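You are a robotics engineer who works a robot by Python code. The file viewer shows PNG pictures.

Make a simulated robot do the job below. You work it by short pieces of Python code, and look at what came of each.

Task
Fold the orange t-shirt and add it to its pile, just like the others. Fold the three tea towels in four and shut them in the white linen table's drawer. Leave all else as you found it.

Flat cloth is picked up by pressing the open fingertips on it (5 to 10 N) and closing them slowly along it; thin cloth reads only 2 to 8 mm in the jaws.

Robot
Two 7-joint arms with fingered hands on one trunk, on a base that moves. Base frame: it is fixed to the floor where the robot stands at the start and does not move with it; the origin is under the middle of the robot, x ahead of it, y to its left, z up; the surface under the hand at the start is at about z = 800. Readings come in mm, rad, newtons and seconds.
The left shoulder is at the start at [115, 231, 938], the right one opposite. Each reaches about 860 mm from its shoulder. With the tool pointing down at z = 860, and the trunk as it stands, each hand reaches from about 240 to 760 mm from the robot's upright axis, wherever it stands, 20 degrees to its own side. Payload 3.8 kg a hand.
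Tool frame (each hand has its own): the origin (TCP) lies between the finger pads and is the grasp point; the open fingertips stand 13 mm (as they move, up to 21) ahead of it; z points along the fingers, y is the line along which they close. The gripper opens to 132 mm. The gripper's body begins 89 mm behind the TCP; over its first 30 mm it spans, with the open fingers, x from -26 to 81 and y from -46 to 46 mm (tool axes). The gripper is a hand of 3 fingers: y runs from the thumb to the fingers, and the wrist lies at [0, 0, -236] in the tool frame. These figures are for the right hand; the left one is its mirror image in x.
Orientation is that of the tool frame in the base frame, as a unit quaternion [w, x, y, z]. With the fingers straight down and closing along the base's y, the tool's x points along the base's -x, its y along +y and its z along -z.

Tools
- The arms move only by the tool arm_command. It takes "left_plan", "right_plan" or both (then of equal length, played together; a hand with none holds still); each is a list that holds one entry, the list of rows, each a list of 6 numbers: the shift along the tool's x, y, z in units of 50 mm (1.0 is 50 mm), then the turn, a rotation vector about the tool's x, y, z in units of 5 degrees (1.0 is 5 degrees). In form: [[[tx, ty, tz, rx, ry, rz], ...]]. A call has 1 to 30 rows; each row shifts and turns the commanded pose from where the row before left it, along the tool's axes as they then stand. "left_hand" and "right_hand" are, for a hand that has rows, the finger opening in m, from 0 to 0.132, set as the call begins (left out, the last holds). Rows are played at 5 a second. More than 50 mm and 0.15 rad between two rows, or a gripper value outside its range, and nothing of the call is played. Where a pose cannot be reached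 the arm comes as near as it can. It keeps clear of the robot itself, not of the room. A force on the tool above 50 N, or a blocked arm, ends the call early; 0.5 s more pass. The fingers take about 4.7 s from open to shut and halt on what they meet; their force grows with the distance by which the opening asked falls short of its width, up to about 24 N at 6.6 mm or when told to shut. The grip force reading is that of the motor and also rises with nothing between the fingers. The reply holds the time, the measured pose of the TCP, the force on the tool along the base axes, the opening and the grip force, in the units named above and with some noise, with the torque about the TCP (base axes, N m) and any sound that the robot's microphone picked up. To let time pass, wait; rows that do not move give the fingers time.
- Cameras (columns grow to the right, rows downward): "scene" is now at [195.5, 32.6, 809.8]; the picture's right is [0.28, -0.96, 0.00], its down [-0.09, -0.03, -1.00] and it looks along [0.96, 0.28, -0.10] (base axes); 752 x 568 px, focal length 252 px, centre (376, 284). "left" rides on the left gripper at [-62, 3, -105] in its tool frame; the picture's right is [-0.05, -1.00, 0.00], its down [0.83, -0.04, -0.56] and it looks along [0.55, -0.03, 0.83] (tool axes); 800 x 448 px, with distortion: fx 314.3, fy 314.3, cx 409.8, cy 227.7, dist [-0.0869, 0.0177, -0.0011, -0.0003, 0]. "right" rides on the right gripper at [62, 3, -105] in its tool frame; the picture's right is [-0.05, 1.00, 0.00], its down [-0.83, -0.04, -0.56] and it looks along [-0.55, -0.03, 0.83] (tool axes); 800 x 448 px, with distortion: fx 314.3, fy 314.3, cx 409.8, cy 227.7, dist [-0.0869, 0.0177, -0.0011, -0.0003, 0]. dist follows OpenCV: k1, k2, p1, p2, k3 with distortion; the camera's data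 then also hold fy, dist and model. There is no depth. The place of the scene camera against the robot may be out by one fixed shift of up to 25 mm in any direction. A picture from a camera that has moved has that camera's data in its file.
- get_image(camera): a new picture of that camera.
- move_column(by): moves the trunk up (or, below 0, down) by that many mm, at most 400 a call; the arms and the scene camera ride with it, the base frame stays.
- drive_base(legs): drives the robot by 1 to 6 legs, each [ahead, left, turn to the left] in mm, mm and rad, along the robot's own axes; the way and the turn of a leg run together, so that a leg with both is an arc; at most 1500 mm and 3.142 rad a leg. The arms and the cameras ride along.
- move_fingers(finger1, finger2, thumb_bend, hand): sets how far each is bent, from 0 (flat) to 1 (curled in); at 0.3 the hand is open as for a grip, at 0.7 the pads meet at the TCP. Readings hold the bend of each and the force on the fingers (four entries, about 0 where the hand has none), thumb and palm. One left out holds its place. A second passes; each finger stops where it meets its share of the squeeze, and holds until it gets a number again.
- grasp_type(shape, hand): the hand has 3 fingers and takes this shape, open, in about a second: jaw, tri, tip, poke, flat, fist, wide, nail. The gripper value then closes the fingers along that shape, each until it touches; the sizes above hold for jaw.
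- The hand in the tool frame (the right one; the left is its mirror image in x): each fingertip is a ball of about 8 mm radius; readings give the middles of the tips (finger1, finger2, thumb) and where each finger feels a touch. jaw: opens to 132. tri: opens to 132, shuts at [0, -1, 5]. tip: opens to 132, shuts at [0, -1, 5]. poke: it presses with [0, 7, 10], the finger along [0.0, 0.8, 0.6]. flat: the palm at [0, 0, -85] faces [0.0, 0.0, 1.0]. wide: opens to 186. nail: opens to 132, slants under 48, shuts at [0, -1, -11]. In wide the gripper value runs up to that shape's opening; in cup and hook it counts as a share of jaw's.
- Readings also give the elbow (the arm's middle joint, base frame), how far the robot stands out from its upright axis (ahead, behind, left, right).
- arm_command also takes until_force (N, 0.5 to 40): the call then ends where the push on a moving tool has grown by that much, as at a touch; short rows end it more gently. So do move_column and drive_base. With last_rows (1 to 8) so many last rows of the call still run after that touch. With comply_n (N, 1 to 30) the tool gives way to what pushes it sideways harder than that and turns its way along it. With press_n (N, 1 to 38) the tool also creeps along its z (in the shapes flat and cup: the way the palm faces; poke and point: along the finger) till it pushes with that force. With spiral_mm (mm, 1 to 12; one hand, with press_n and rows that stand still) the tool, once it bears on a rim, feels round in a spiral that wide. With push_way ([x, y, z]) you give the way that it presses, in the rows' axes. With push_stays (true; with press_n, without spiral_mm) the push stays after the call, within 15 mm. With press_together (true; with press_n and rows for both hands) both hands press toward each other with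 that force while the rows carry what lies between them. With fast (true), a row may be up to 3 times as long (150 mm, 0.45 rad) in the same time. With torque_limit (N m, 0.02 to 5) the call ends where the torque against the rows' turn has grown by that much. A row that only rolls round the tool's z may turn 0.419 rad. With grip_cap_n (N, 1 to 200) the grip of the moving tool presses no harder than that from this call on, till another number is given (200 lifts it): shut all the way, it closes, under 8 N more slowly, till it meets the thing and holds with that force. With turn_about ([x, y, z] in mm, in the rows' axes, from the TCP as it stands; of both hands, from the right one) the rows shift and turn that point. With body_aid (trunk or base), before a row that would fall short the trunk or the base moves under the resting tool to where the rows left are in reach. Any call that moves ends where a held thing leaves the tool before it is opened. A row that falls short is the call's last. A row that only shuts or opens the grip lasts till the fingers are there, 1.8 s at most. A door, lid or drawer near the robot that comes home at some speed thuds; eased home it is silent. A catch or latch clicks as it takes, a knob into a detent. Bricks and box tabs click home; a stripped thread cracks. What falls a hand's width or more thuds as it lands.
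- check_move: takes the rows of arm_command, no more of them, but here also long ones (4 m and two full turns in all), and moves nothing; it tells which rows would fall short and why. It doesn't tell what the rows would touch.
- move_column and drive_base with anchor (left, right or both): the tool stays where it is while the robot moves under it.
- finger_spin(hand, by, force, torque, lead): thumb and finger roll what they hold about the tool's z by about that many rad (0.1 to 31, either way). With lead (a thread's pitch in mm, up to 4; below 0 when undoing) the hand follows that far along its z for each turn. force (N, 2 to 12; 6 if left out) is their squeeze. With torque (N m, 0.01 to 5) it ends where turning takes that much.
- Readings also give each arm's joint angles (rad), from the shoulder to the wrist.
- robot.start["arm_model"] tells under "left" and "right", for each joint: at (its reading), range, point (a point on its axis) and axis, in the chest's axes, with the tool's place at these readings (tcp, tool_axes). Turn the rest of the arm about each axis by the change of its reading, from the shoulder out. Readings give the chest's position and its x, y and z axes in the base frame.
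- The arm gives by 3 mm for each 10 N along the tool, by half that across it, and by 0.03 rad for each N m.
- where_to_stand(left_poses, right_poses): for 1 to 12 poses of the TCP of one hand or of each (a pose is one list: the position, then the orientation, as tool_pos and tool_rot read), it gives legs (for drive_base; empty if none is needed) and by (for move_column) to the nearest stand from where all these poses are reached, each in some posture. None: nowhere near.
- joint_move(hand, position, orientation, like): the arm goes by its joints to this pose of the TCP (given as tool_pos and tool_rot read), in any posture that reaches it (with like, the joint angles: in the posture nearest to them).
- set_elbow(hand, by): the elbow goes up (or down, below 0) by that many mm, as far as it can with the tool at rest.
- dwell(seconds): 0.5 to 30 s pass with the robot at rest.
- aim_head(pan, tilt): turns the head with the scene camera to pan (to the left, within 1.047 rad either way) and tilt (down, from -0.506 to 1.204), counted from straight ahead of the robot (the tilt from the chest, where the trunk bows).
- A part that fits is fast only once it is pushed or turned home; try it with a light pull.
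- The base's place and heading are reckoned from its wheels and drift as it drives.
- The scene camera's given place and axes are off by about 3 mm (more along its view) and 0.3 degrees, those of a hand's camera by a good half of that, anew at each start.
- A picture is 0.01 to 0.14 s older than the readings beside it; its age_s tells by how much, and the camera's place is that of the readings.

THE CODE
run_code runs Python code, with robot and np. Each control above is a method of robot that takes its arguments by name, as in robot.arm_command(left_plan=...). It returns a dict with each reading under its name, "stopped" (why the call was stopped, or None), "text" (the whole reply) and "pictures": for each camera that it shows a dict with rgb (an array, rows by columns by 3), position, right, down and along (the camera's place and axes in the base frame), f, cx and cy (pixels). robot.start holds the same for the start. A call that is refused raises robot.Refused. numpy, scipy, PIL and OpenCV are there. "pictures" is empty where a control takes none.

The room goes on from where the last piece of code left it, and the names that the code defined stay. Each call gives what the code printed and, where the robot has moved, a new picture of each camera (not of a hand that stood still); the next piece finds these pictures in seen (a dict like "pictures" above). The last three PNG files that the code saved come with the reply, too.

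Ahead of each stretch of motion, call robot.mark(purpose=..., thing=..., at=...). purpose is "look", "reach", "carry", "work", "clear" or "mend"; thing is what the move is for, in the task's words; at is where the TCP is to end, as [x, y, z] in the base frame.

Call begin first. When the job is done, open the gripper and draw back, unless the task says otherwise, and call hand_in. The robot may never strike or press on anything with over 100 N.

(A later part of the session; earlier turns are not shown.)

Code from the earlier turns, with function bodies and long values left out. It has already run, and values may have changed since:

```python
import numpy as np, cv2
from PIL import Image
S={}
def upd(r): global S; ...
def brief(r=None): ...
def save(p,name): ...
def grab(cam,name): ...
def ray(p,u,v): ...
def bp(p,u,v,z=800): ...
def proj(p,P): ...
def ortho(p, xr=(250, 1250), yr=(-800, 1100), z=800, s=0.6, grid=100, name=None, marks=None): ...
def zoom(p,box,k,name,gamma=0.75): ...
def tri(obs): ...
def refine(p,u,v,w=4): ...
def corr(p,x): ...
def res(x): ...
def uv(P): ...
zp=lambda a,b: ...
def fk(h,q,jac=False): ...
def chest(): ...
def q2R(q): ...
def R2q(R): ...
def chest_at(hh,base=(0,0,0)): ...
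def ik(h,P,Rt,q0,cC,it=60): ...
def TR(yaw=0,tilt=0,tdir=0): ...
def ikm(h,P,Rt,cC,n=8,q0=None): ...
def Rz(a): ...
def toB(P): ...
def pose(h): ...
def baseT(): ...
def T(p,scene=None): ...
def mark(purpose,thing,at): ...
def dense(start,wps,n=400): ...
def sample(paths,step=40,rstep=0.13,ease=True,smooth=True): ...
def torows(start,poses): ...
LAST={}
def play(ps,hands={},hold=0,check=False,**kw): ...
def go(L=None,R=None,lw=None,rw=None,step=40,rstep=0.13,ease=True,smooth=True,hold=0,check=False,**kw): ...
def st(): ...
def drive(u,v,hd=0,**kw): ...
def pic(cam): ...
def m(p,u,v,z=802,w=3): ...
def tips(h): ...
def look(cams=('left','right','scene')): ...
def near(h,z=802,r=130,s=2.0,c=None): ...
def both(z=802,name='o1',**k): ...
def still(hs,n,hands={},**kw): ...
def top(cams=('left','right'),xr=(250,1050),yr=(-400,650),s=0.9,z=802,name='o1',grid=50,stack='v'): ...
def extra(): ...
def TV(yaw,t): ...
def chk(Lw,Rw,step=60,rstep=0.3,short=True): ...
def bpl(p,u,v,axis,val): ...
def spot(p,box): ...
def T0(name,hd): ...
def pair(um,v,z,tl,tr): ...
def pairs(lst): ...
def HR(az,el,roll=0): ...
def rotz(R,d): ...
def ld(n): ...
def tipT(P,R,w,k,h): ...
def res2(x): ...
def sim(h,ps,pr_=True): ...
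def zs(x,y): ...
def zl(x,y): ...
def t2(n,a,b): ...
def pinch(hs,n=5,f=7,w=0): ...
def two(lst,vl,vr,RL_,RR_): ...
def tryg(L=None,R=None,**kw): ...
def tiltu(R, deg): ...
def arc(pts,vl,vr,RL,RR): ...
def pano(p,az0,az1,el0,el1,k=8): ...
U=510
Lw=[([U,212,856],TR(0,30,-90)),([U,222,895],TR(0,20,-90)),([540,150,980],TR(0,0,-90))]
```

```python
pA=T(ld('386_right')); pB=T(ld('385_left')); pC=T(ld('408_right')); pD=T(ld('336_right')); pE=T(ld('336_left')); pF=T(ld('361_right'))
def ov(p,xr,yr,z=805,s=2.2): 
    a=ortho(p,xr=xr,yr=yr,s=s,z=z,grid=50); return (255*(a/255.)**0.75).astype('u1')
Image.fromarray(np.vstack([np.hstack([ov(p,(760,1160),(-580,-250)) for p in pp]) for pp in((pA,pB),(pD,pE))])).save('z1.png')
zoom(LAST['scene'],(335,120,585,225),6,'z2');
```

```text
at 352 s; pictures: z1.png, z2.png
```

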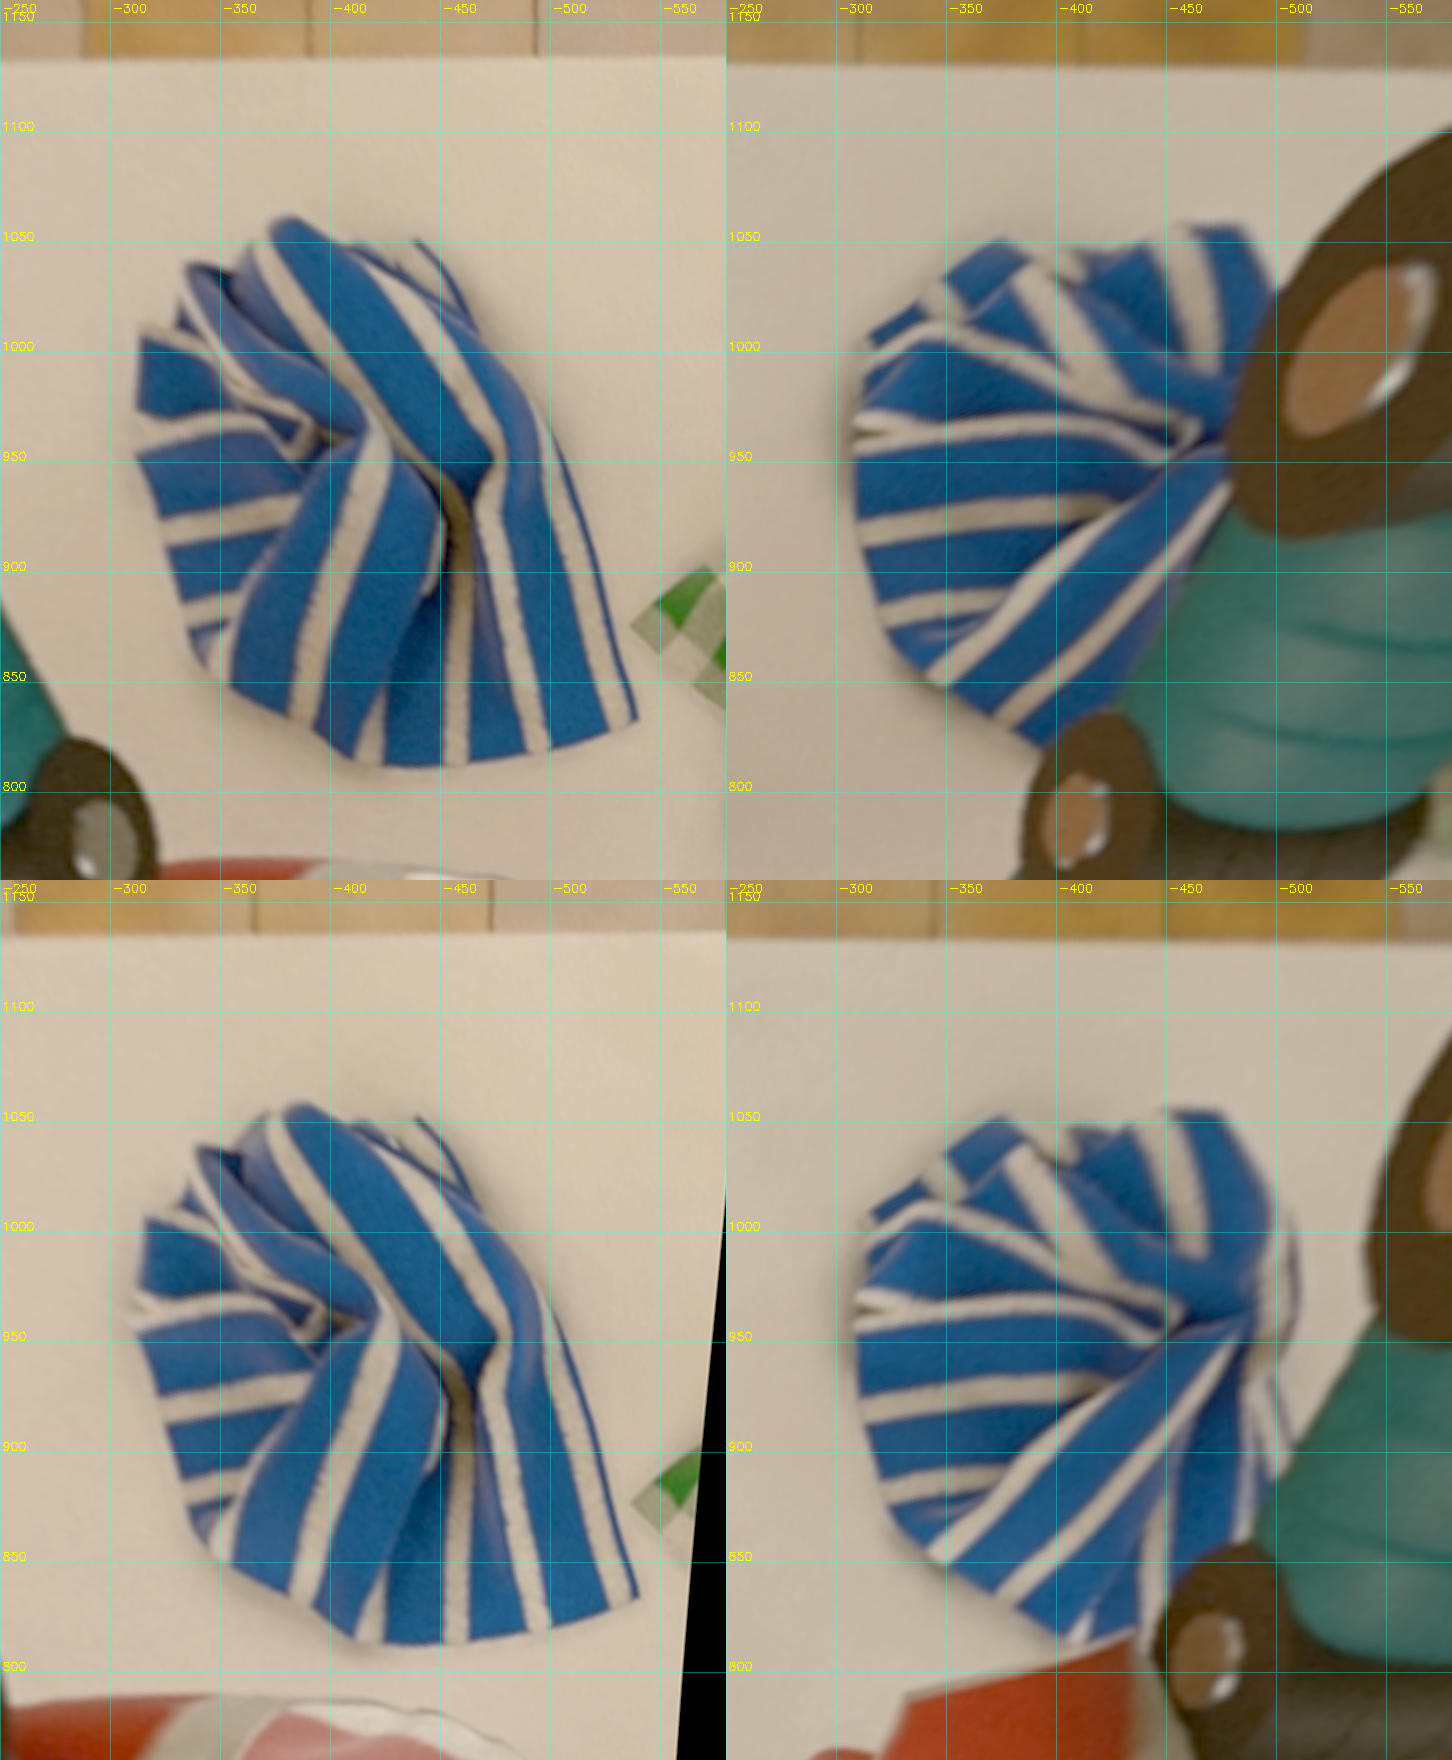

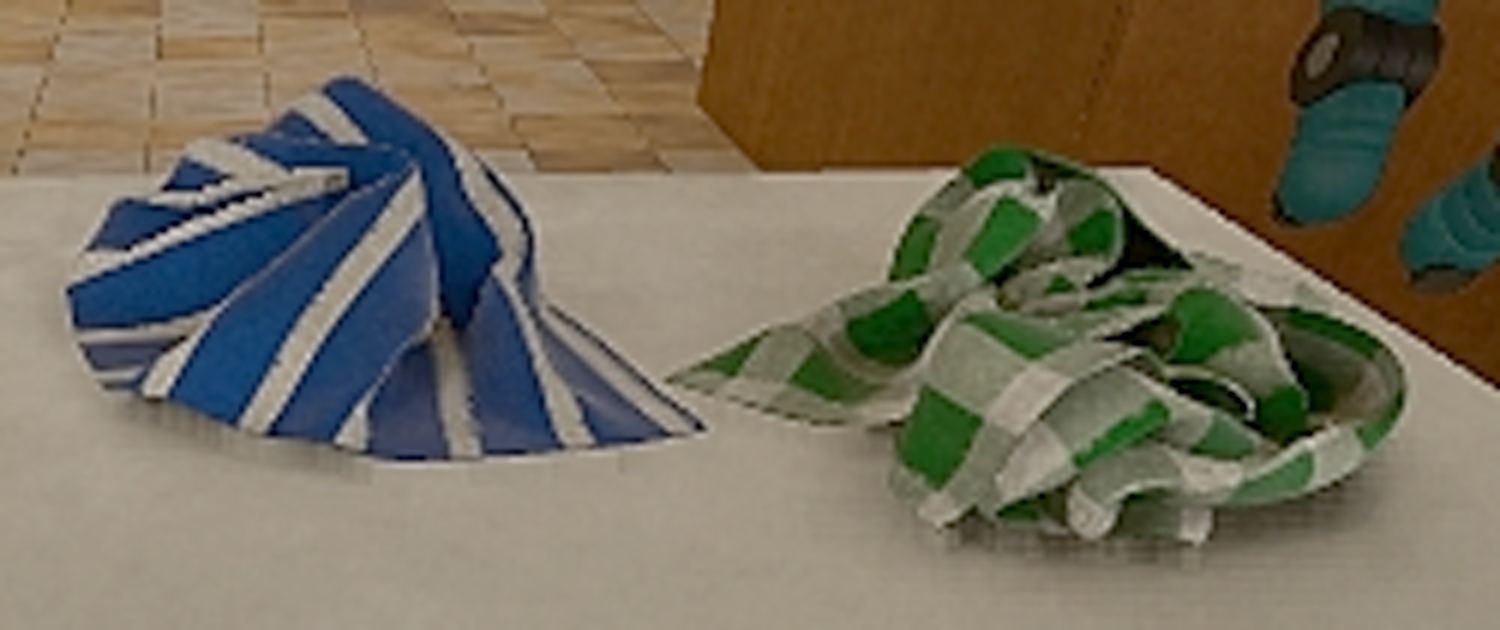

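```python
mark('reach','blue tea towel',[864,-506,815])
drive(240,-300,0); st(); extra()
look()
top(('right','scene'),xr=(720,1100),yr=(-820,-250),s=1.8,z=803,name='o1')
```

```text
t 353.5 base [ 2.39380e+02 -2.97929e+02 -2.00000e-03] h 259.0 stopped None sound None
  left [653.  222.2 980.8] yaw 1 z [-0.  0. -1.] F [-0.3  0.1  0.7] w 37.7 gf 0.1 q [ 1.08  1.68 -0.98  1.58 -1.39  1.48 -1.36] elb z 1239.9
  right [ 767.9 -528.8  930.4] yaw 91 z [-0.09  0.17 -0.98] F [-0.2  0.1 -0.3] w 42.0 gf 0.2 q [ 1.84  1.   -1.94  1.34 -0.93  1.14  0.46] elb z 1272.9
   >> stops so far: 1
at 353 s; pictures: scene, right, left, o1.png
```

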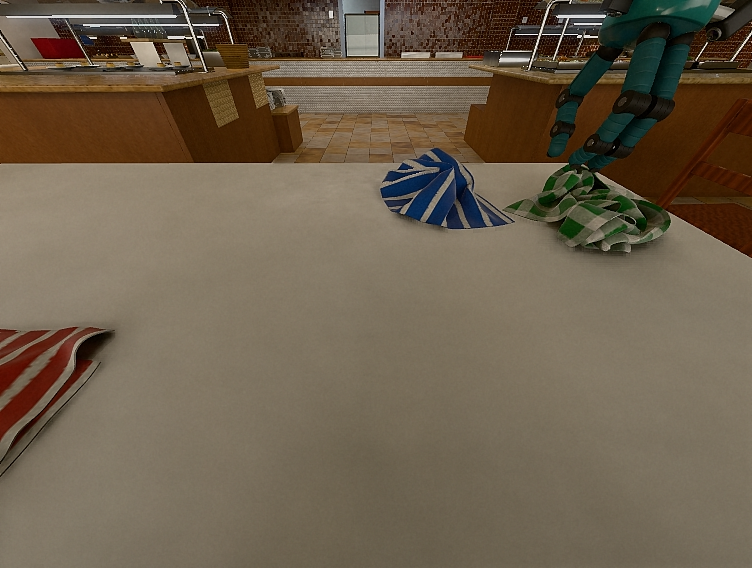

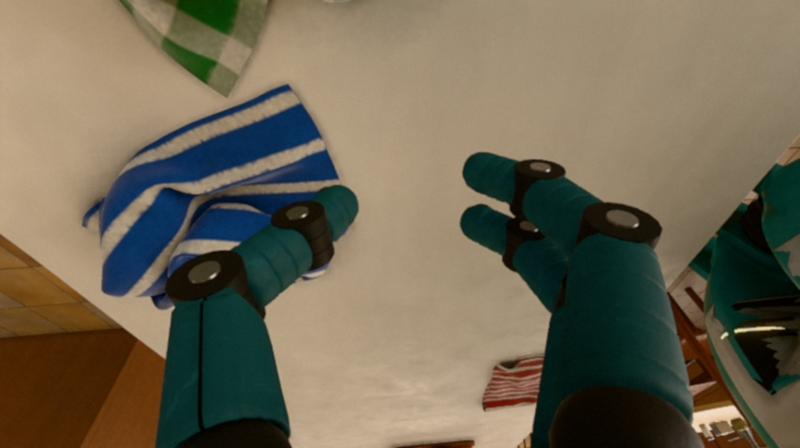

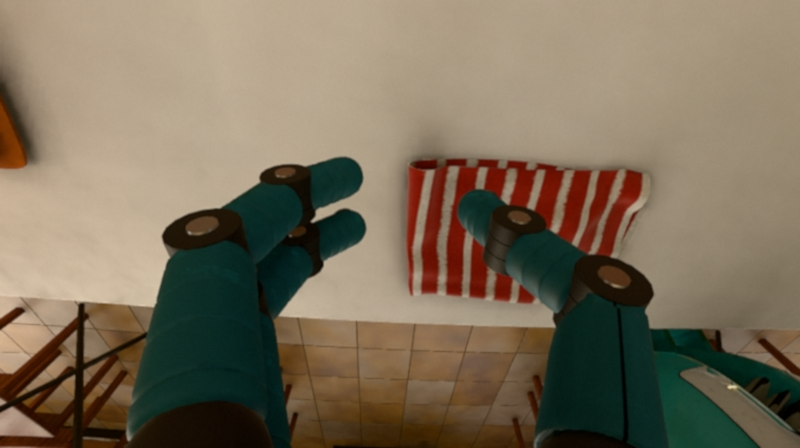

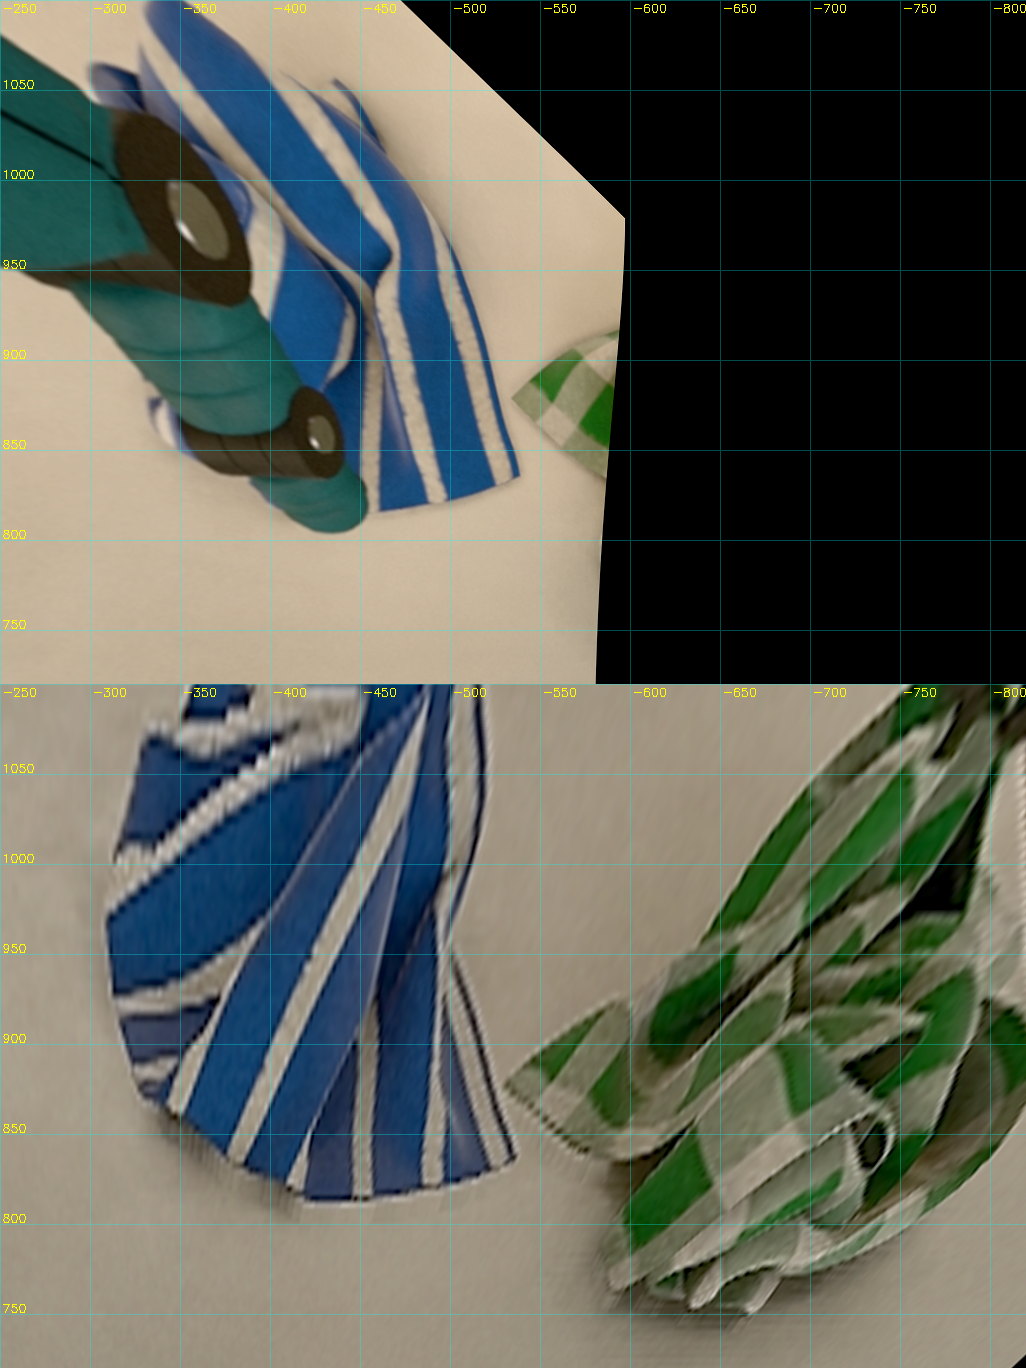

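```python
print(m(LAST['right'],289,85,w=0))
RA=TR(107)
go(R=[([850,-510,870],RA),([868,-506,822],RA),([868,-506,808],RA)],step=[35,20,20],check=True);
```

```text
[ 835. -538.]
8 rows; every row is in reach
right fingertips at the last pose, as now bent (base frame): [[908.0, -406.0, 803.0], [898.0, -385.0, 803.0], [956.0, -371.0, 803.0]]
at 353 s; pictures: scene
```

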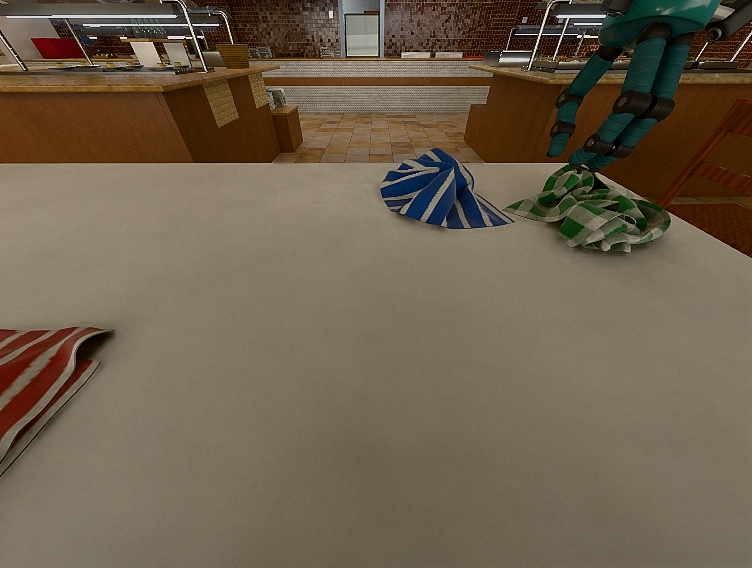

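```python
mark('reach','blue tea towel',[868,-506,815])
go(R=[([852,-510,868],RA),([867,-506,821],RA)],rw=46,step=[35,20]); st(); extra()
look(['right','scene']); print(tips('right'))
Image.fromarray(near('right',802)).save('o1.png')
```

```text
t 355.2 base [ 2.39591e+02 -2.97857e+02 -2.00000e-03] h 259.0 stopped None sound None
  left [653.4 222.8 980.6] yaw 1 z [-0.  0. -1.] F [-0.3  0.2  0.5] w 37.7 gf 0.0 q [ 1.08  1.68 -0.98  1.58 -1.39  1.48 -1.36] elb z 1239.9
  right [ 867.4 -504.9  820.6] yaw 107 z [ 0. -0. -1.] F [ 0.   0.1 -0.4] w 46.4 gf 0.0 q [ 1.59  0.48 -1.89  0.54 -1.04  1.19 -0.  ] elb z 1152.9
   >> stops so far: 1
[[ 841.12852679 -526.42627686  816.68757681]
 [ 834.32694464 -503.19921426  816.14716657]
 [ 897.79202426 -496.1394108   816.43499273]]
at 355 s; pictures: scene, right, o1.png
```

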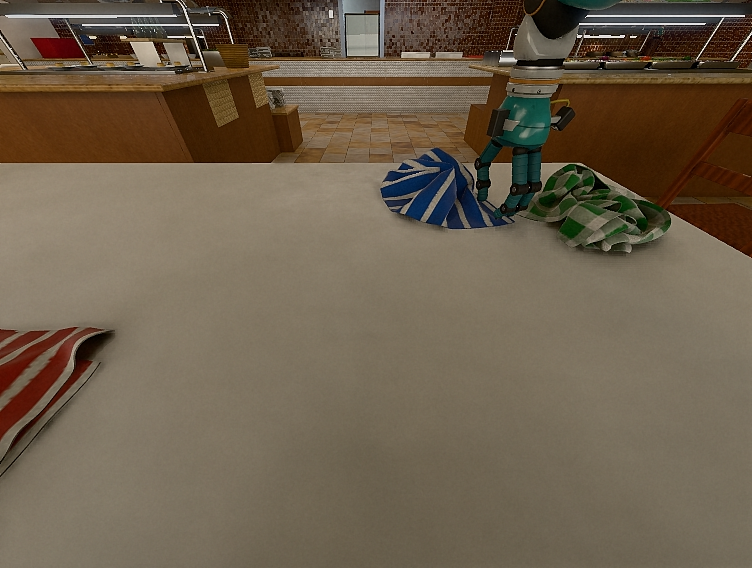

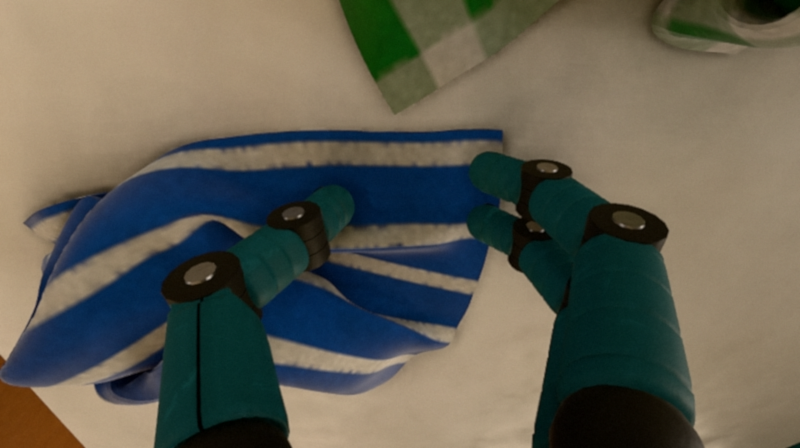

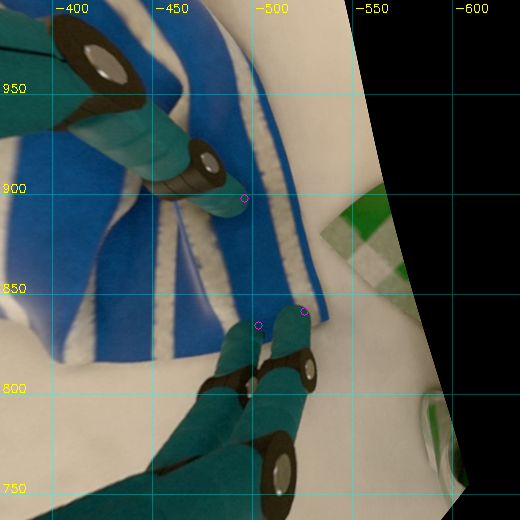

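```python
mark('reach','blue tea towel',[867,-505,813])
pinch(['right'],n=8,f=7); extra()
look(['right','scene'])
```

```text
pressed [(np.float64(812.5), 8.5)]
t 361.9 base [ 2.39591e+02 -2.97857e+02 -2.00000e-03] h 259.0 stopped None sound None
  left [653.  222.8 980.3] yaw 1 z [-0.  0. -1.] F [-0.3  0.1  0.6] w 37.7 gf 0.1 q [ 1.08  1.68 -0.98  1.58 -1.39  1.48 -1.36] elb z 1239.1
  right [ 868.3 -504.6  812.6] yaw 107 z [ 0. -0. -1.] F [0.1 0.4 7. ] w 0.0 gf 24.1 q [ 1.57  0.46 -1.89  0.5  -1.04  1.19 -0.02] elb z 1144.0
[[11.9, 6.1, 5.5], [-12.1, 4.9, 5.5], [0.3, -6.7, 4.2]]
   >> stops so far: 1
at 362 s; pictures: scene, right
```

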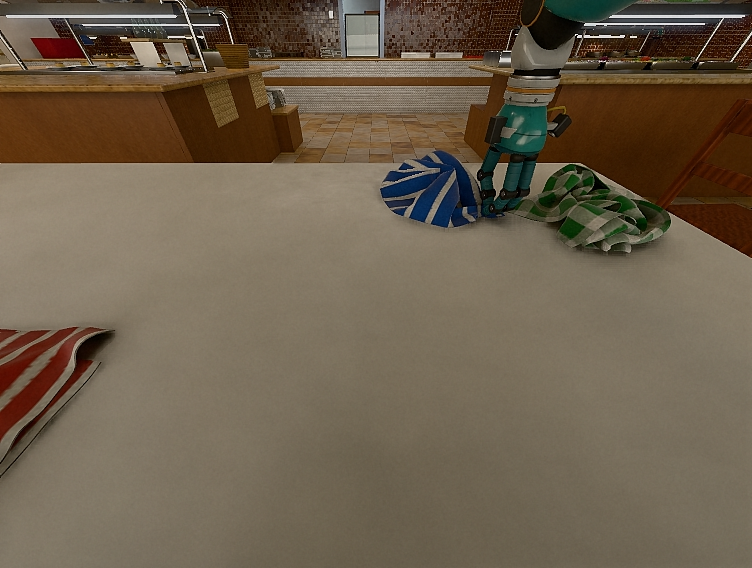

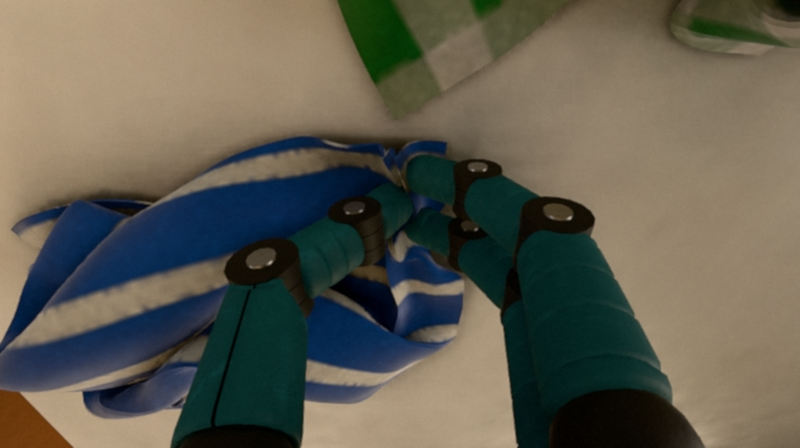

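```python
print(np.allclose(HR(-73,-90,0),TR(107)))
Rw=[([860,-485,900],HR(-70,-85,0)),([820,-430,1120],HR(-45,-55,0)),([770,-400,1300],HR(-20,-30,0)),([760,-390,1410],HR(-10,-15,0))]
Lw=[([660,190,990],TR(20)),([680,60,1000],TR(70)),([695,-60,1000],HR(-65,-60,0)),([700,-120,1000],HR(-65,-40,0))]
go(L=Lw,R=Rw,step=[30,42,42,35],rstep=0.14,check=True);
```

```text
True
21 rows; every row is in reach
left fingertips at the last pose, as now bent (base frame): [[686.0, -36.0, 988.0], [694.0, -49.0, 1006.0], [735.0, -12.0, 997.0]]
right fingertips at the last pose, as now bent (base frame): [[815.0, -291.0, 1416.0], [809.0, -290.0, 1393.0], [812.0, -278.0, 1405.0]]
at 362 s; pictures: scene
```

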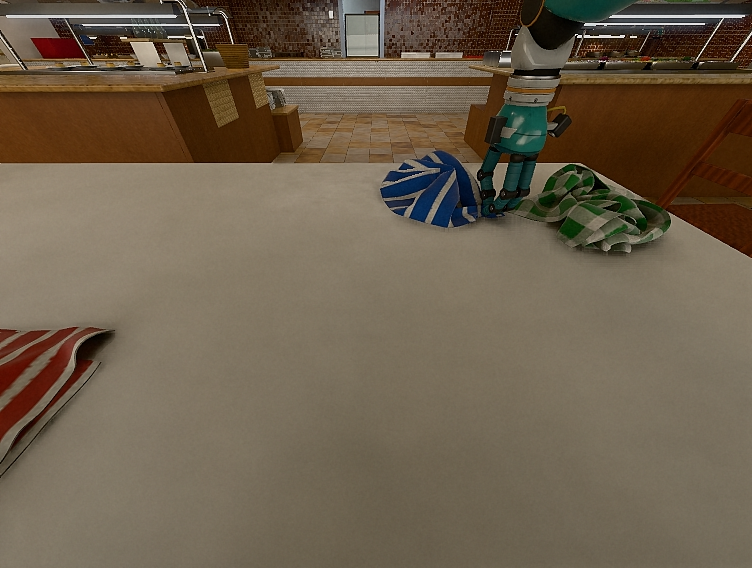

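```python
mark('carry','blue tea towel',[760,-390,1410])
go(L=Lw,R=Rw,lw=70,step=[30,42,42,35],rstep=0.14,hold=4); st(); extra()
look(); print(S['right_fingertips'])
zoom(LAST['scene'],(300,0,560,260),4,'z1');
```

```text
t 367.0 base [ 2.39591e+02 -2.97857e+02 -2.00000e-03] h 259.0 stopped None sound None
  left [ 700.2 -120.2 1000.1] yaw 115 z [ 0.32 -0.69 -0.65] F [-0.1  0.4  0.2] w 69.0 gf 0.2 q [ 0.93  1.45 -0.83  2.05 -1.23  0.69  1.05] elb z 1176.1
  right [ 762.3 -391.2 1406.7] yaw 170 z [ 0.95 -0.17 -0.26] F [ 0.1  0.4 -0.4] w 0.0 gf 24.5 q [ 2.66  0.97 -1.74  1.86 -1.96  1.43  0.04] elb z 1469.3
   >> stops so far: 1
[[12.1, 5.2, 5.7], [-12.0, 3.8, 5.0], [0.4, -6.2, 3.1]]
at 368 s; pictures: scene, right, left, z1.png
```

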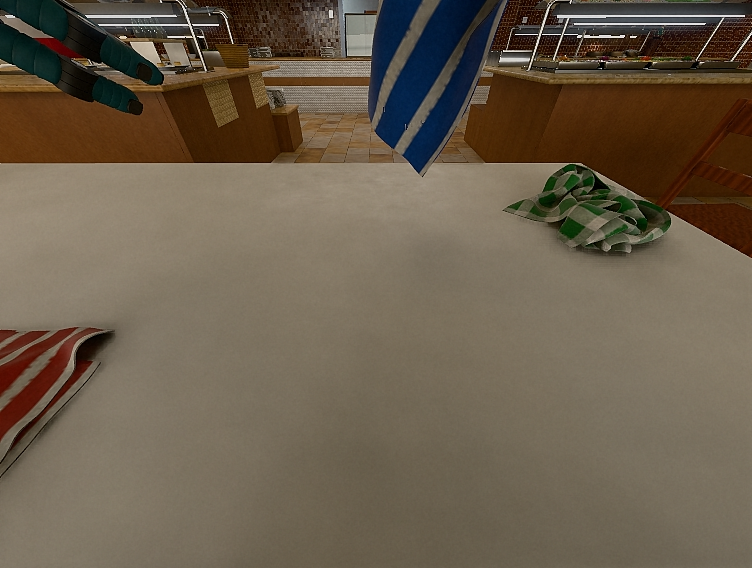

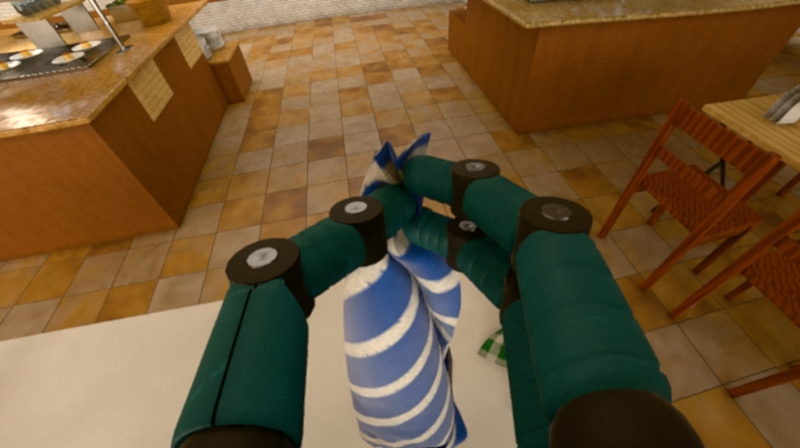

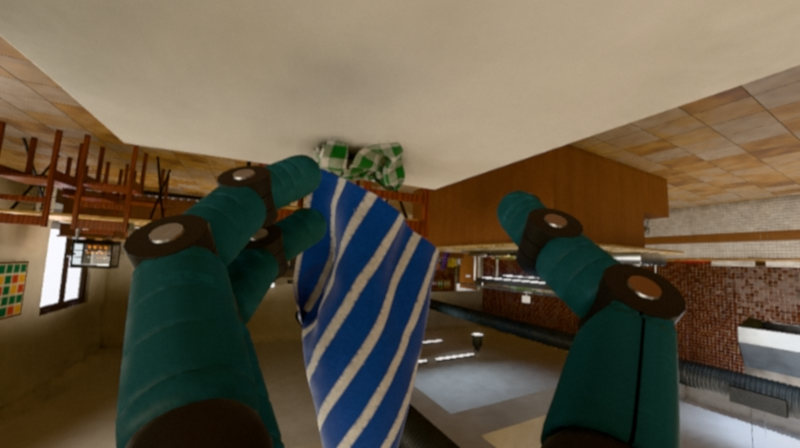

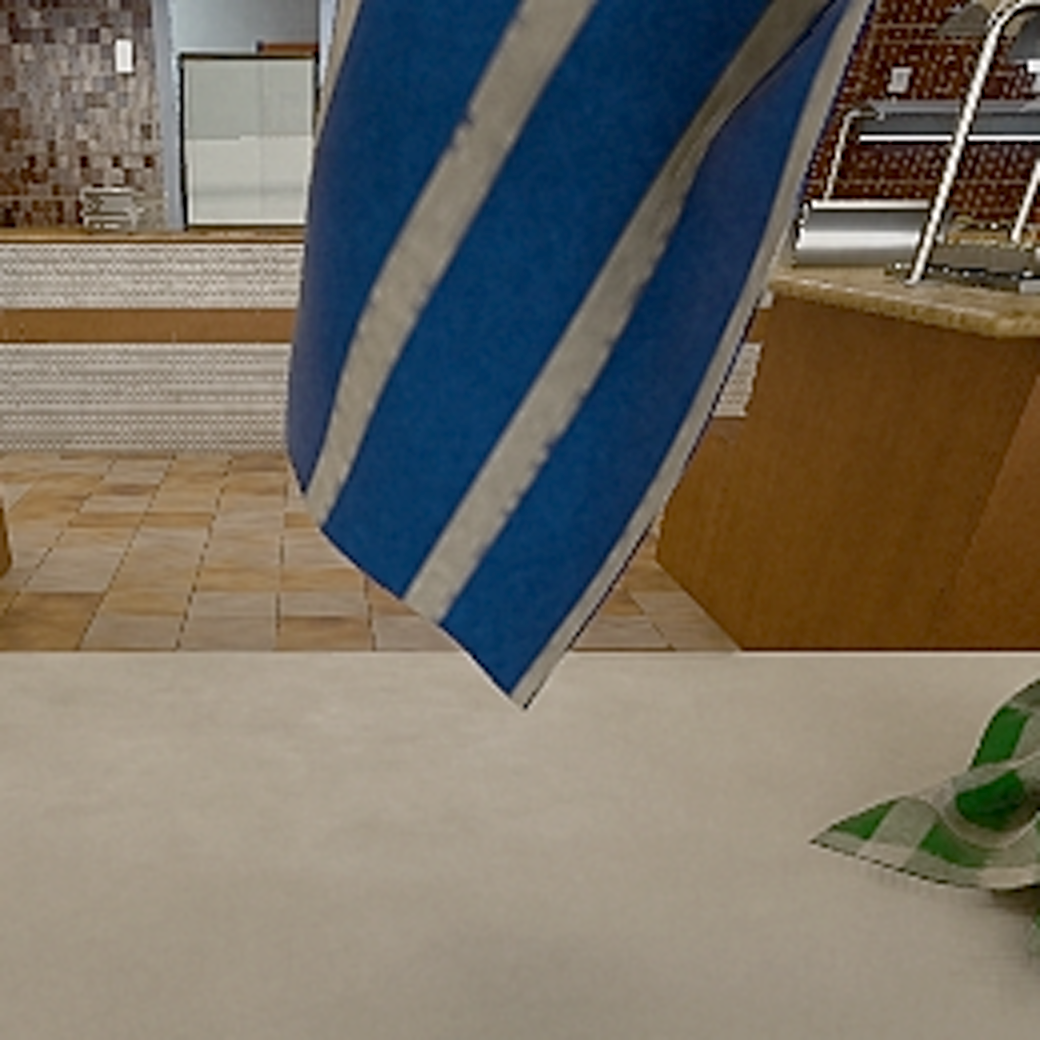

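```python
p0=LAST['scene']
mark('look','blue tea towel',[762,-391,1407])
r=robot.aim_head(pan=-0.1,tilt=0.1); upd(r)
look()
print(tri([(p0,431,177),(LAST['left'],318,168)]))
zoom(LAST['scene'],(250,0,550,420),3,'z1');
Image.fromarray(cv2.resize(LAST['left']['rgb'][::-1,::-1][:330,300:560],None,fx=3.5,fy=3.5,interpolation=cv2.INTER_CUBIC)).save('z2.png')
zoom(LAST['right'],(320,200,500,448),4,'z3');
```

```text
(array([ 705.12555346, -356.29640384,  923.05765698]), [array([-0.8,  2.8]), array([0.5, 2.4])])
at 370 s; pictures: scene, z1.png, z2.png, z3.png
```

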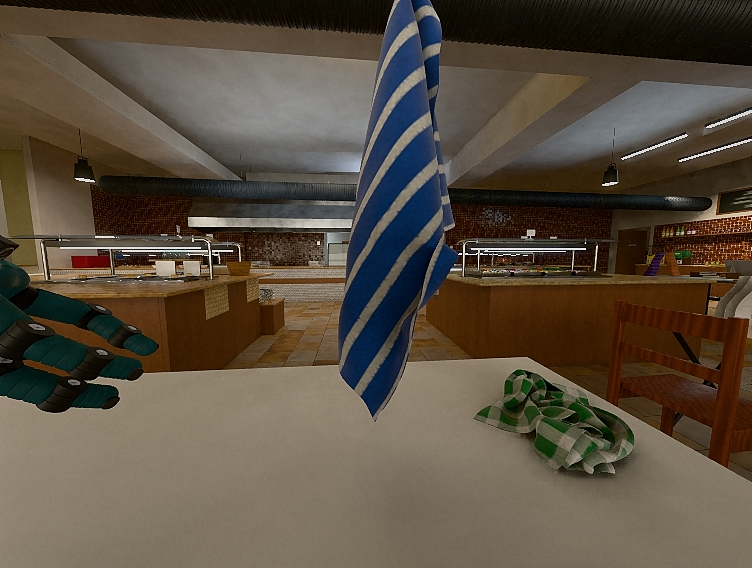

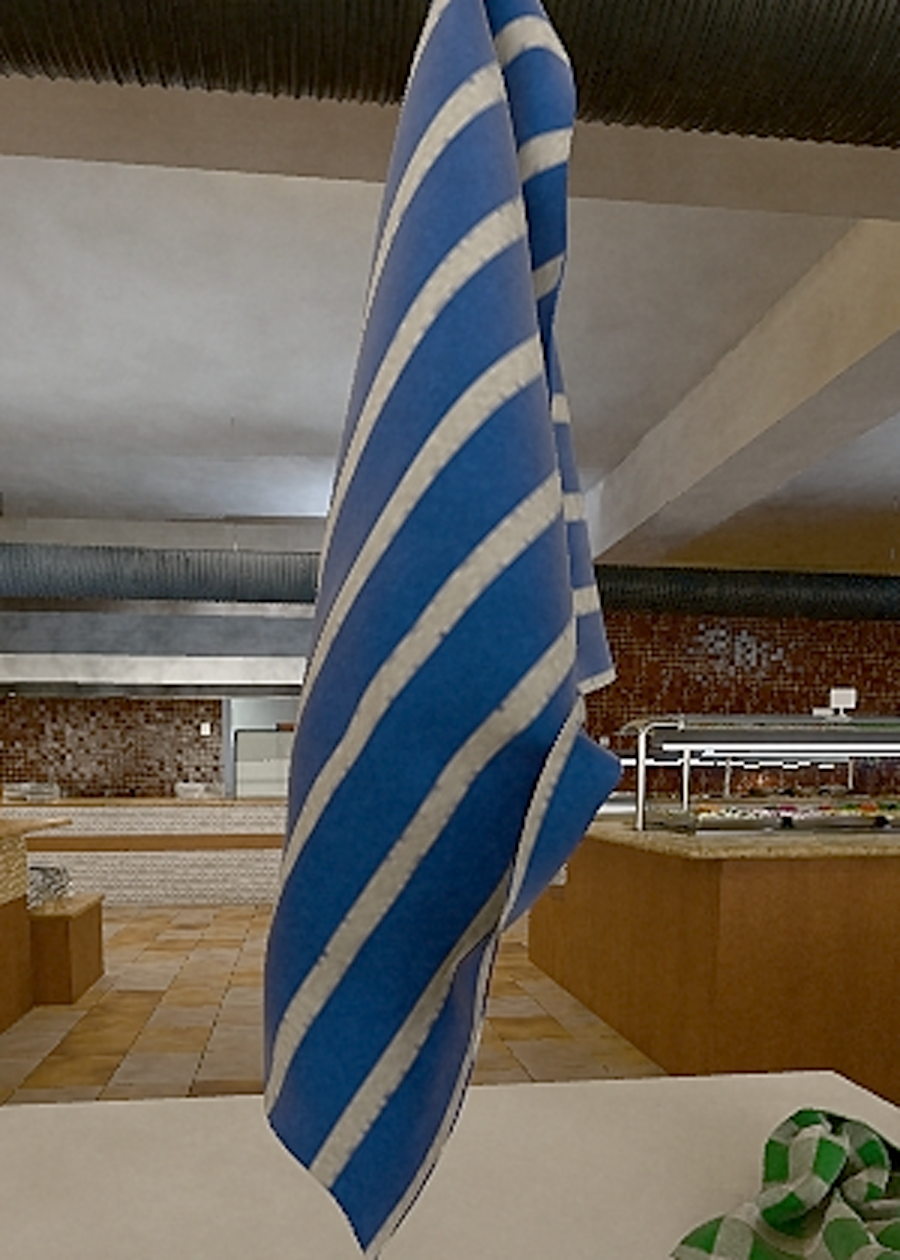

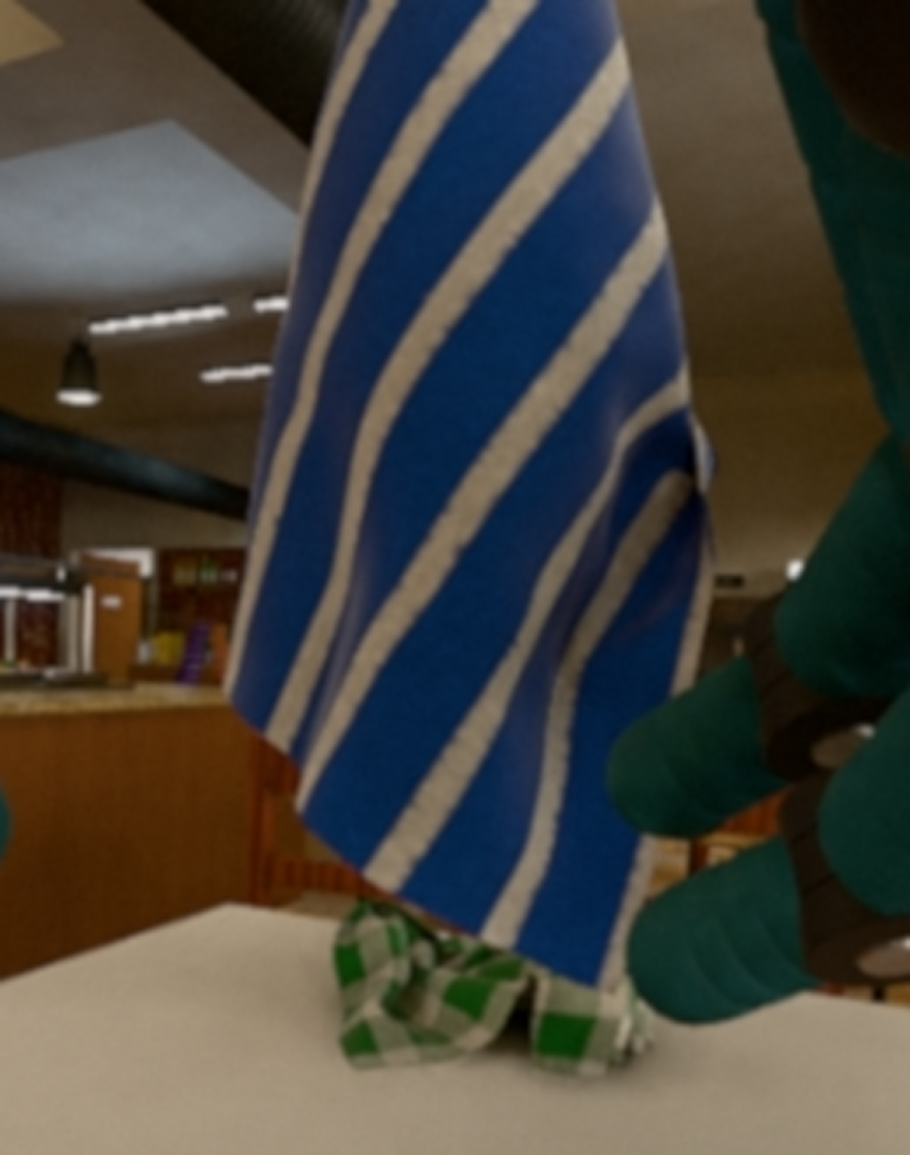

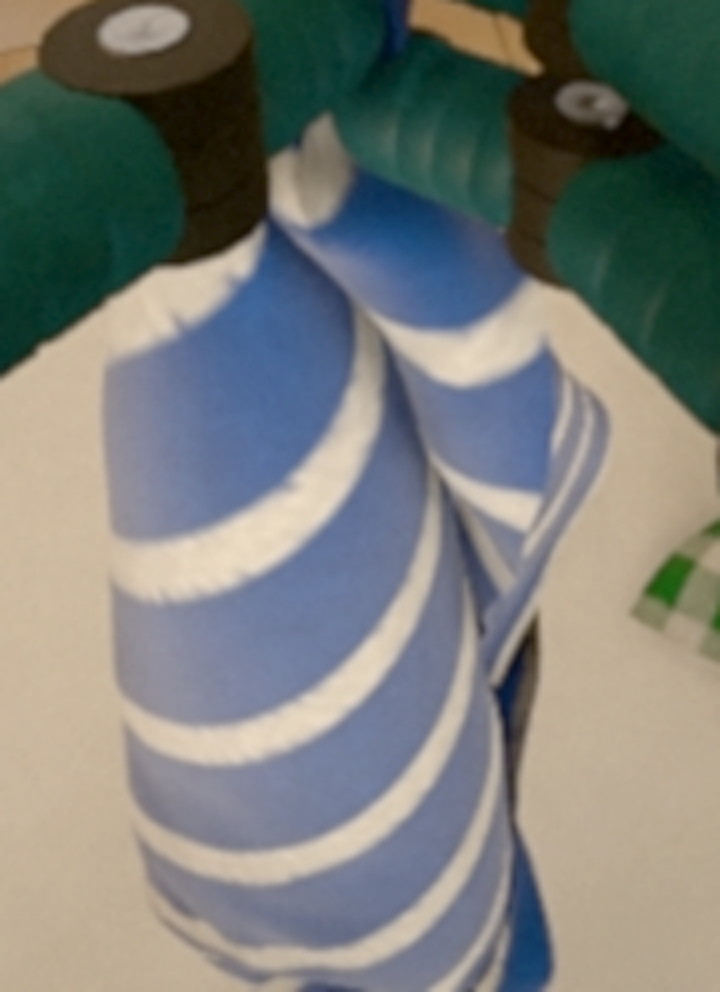

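```python
ps,pr,pl=LAST['scene'],LAST['right'],LAST['left']
print(pr['position'],ps['position'],pl['position'])
print('B',tri([(ps,454.3,226.5),(pr,442.5,371)]))
print('C',tri([(ps,375,421),(pl,318,168)]))
zoom(ps,(410,0,480,320),4,'z1');
zoom(pr,(410,260,490,448),7,'z2');
```

```text
[ 677.30620294 -378.60364164 1493.        ] [ 467.55800258 -315.98634044 1094.03386179] [ 646.65416541  -12.85030591 1020.4       ]
B (array([ 770.83439686, -427.40012826, 1130.01681713]), [array([-10.3,   0.2]), array([10.8,  1.9])])
C (array([ 702.33007248, -337.46948242,  927.6586844 ]), [array([-0.2,  2.3]), array([0.9, 1.8])])
at 370 s; pictures: z1.png, z2.png
```

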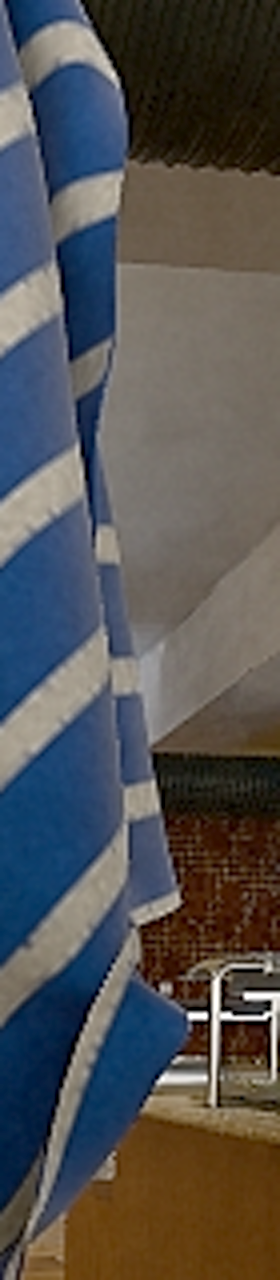

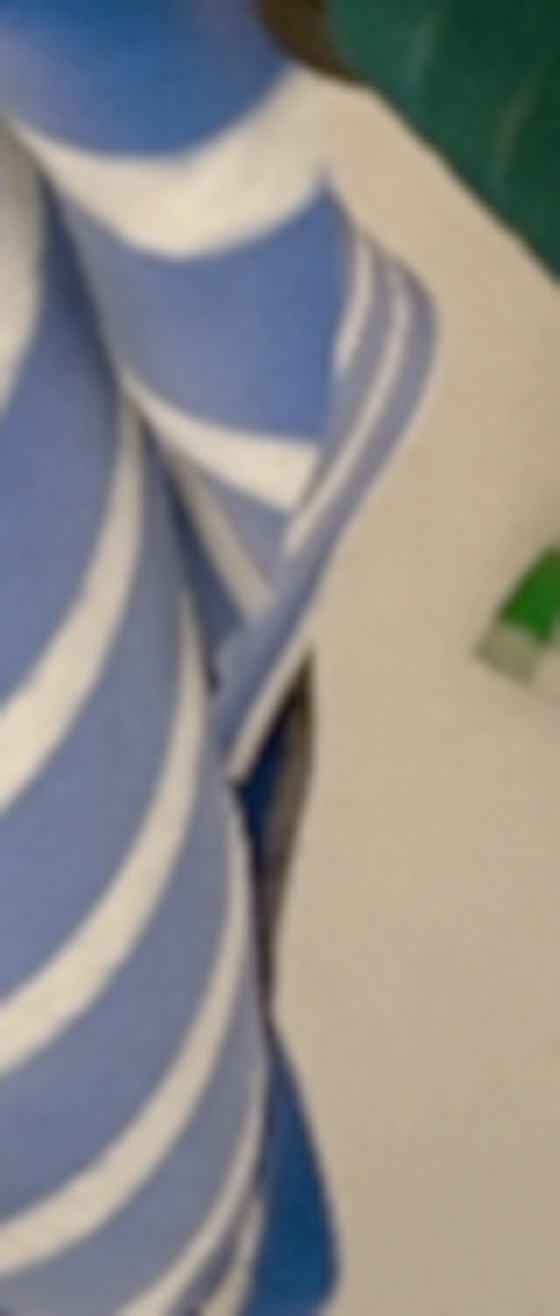

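```python
look(); ps2,pr2,pl2=LAST['scene'],LAST['right'],LAST['left']
print(np.abs(ps2['rgb'].astype(int)-ps['rgb']).mean(),np.abs(pr2['rgb'].astype(int)-pr['rgb']).mean())
for px in[(443,371),(472,305),(441,356),(456,285),(454,352),(458,440)]:
    print(px,[bp(pr,*px,z).round(0)[:2].tolist() for z in(1250,1200,1130,1080)])
for px in[(454,226),(443,230),(457,255),(435,110),(441,35)]:
    print(px,[bpl(ps,*px,0,u)[1:].tolist() for u in(720,760,800,840)])
a=zoom(ps2,(380,0,500,430),2.5,'z1'); b=zoom(pr2,(330,200,500,448),4,'z2')
```

```text
1.8906257803915694 3.614157366071429
(443, 371) [[743.0, -404.0], [756.0, -409.0], [775.0, -417.0], [789.0, -422.0]]
(472, 305) [[790.0, -442.0], [813.0, -455.0], [845.0, -473.0], [869.0, -486.0]]
(441, 356) [[754.0, -406.0], [770.0, -411.0], [792.0, -419.0], [808.0, -424.0]]
(456, 285) [[812.0, -434.0], [839.0, -445.0], [878.0, -461.0], [905.0, -473.0]]
(454, 352) [[755.0, -416.0], [771.0, -424.0], [793.0, -434.0], [809.0, -442.0]]
(458, 440) [[697.0, -403.0], [701.0, -407.0], [707.0, -414.0], [711.0, -419.0]]
(454, 226) [[-419.0, 1125.0], [-436.0, 1130.0], [-452.0, 1135.0], [-468.0, 1140.0]]
(443, 230) [[-408.0, 1121.0], [-422.0, 1125.0], [-437.0, 1129.0], [-452.0, 1133.0]]
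(457, 255) [[-424.0, 1096.0], [-441.0, 1096.0], [-458.0, 1096.0], [-475.0, 1096.0]]
(435, 110) [[-396.0, 1234.0], [-409.0, 1256.0], [-422.0, 1278.0], [-434.0, 1300.0]]
(441, 35) [[-400.0, 1299.0], [-413.0, 1332.0], [-426.0, 1365.0], [-440.0, 1397.0]]
at 370 s; pictures: z1.png, z2.png
```

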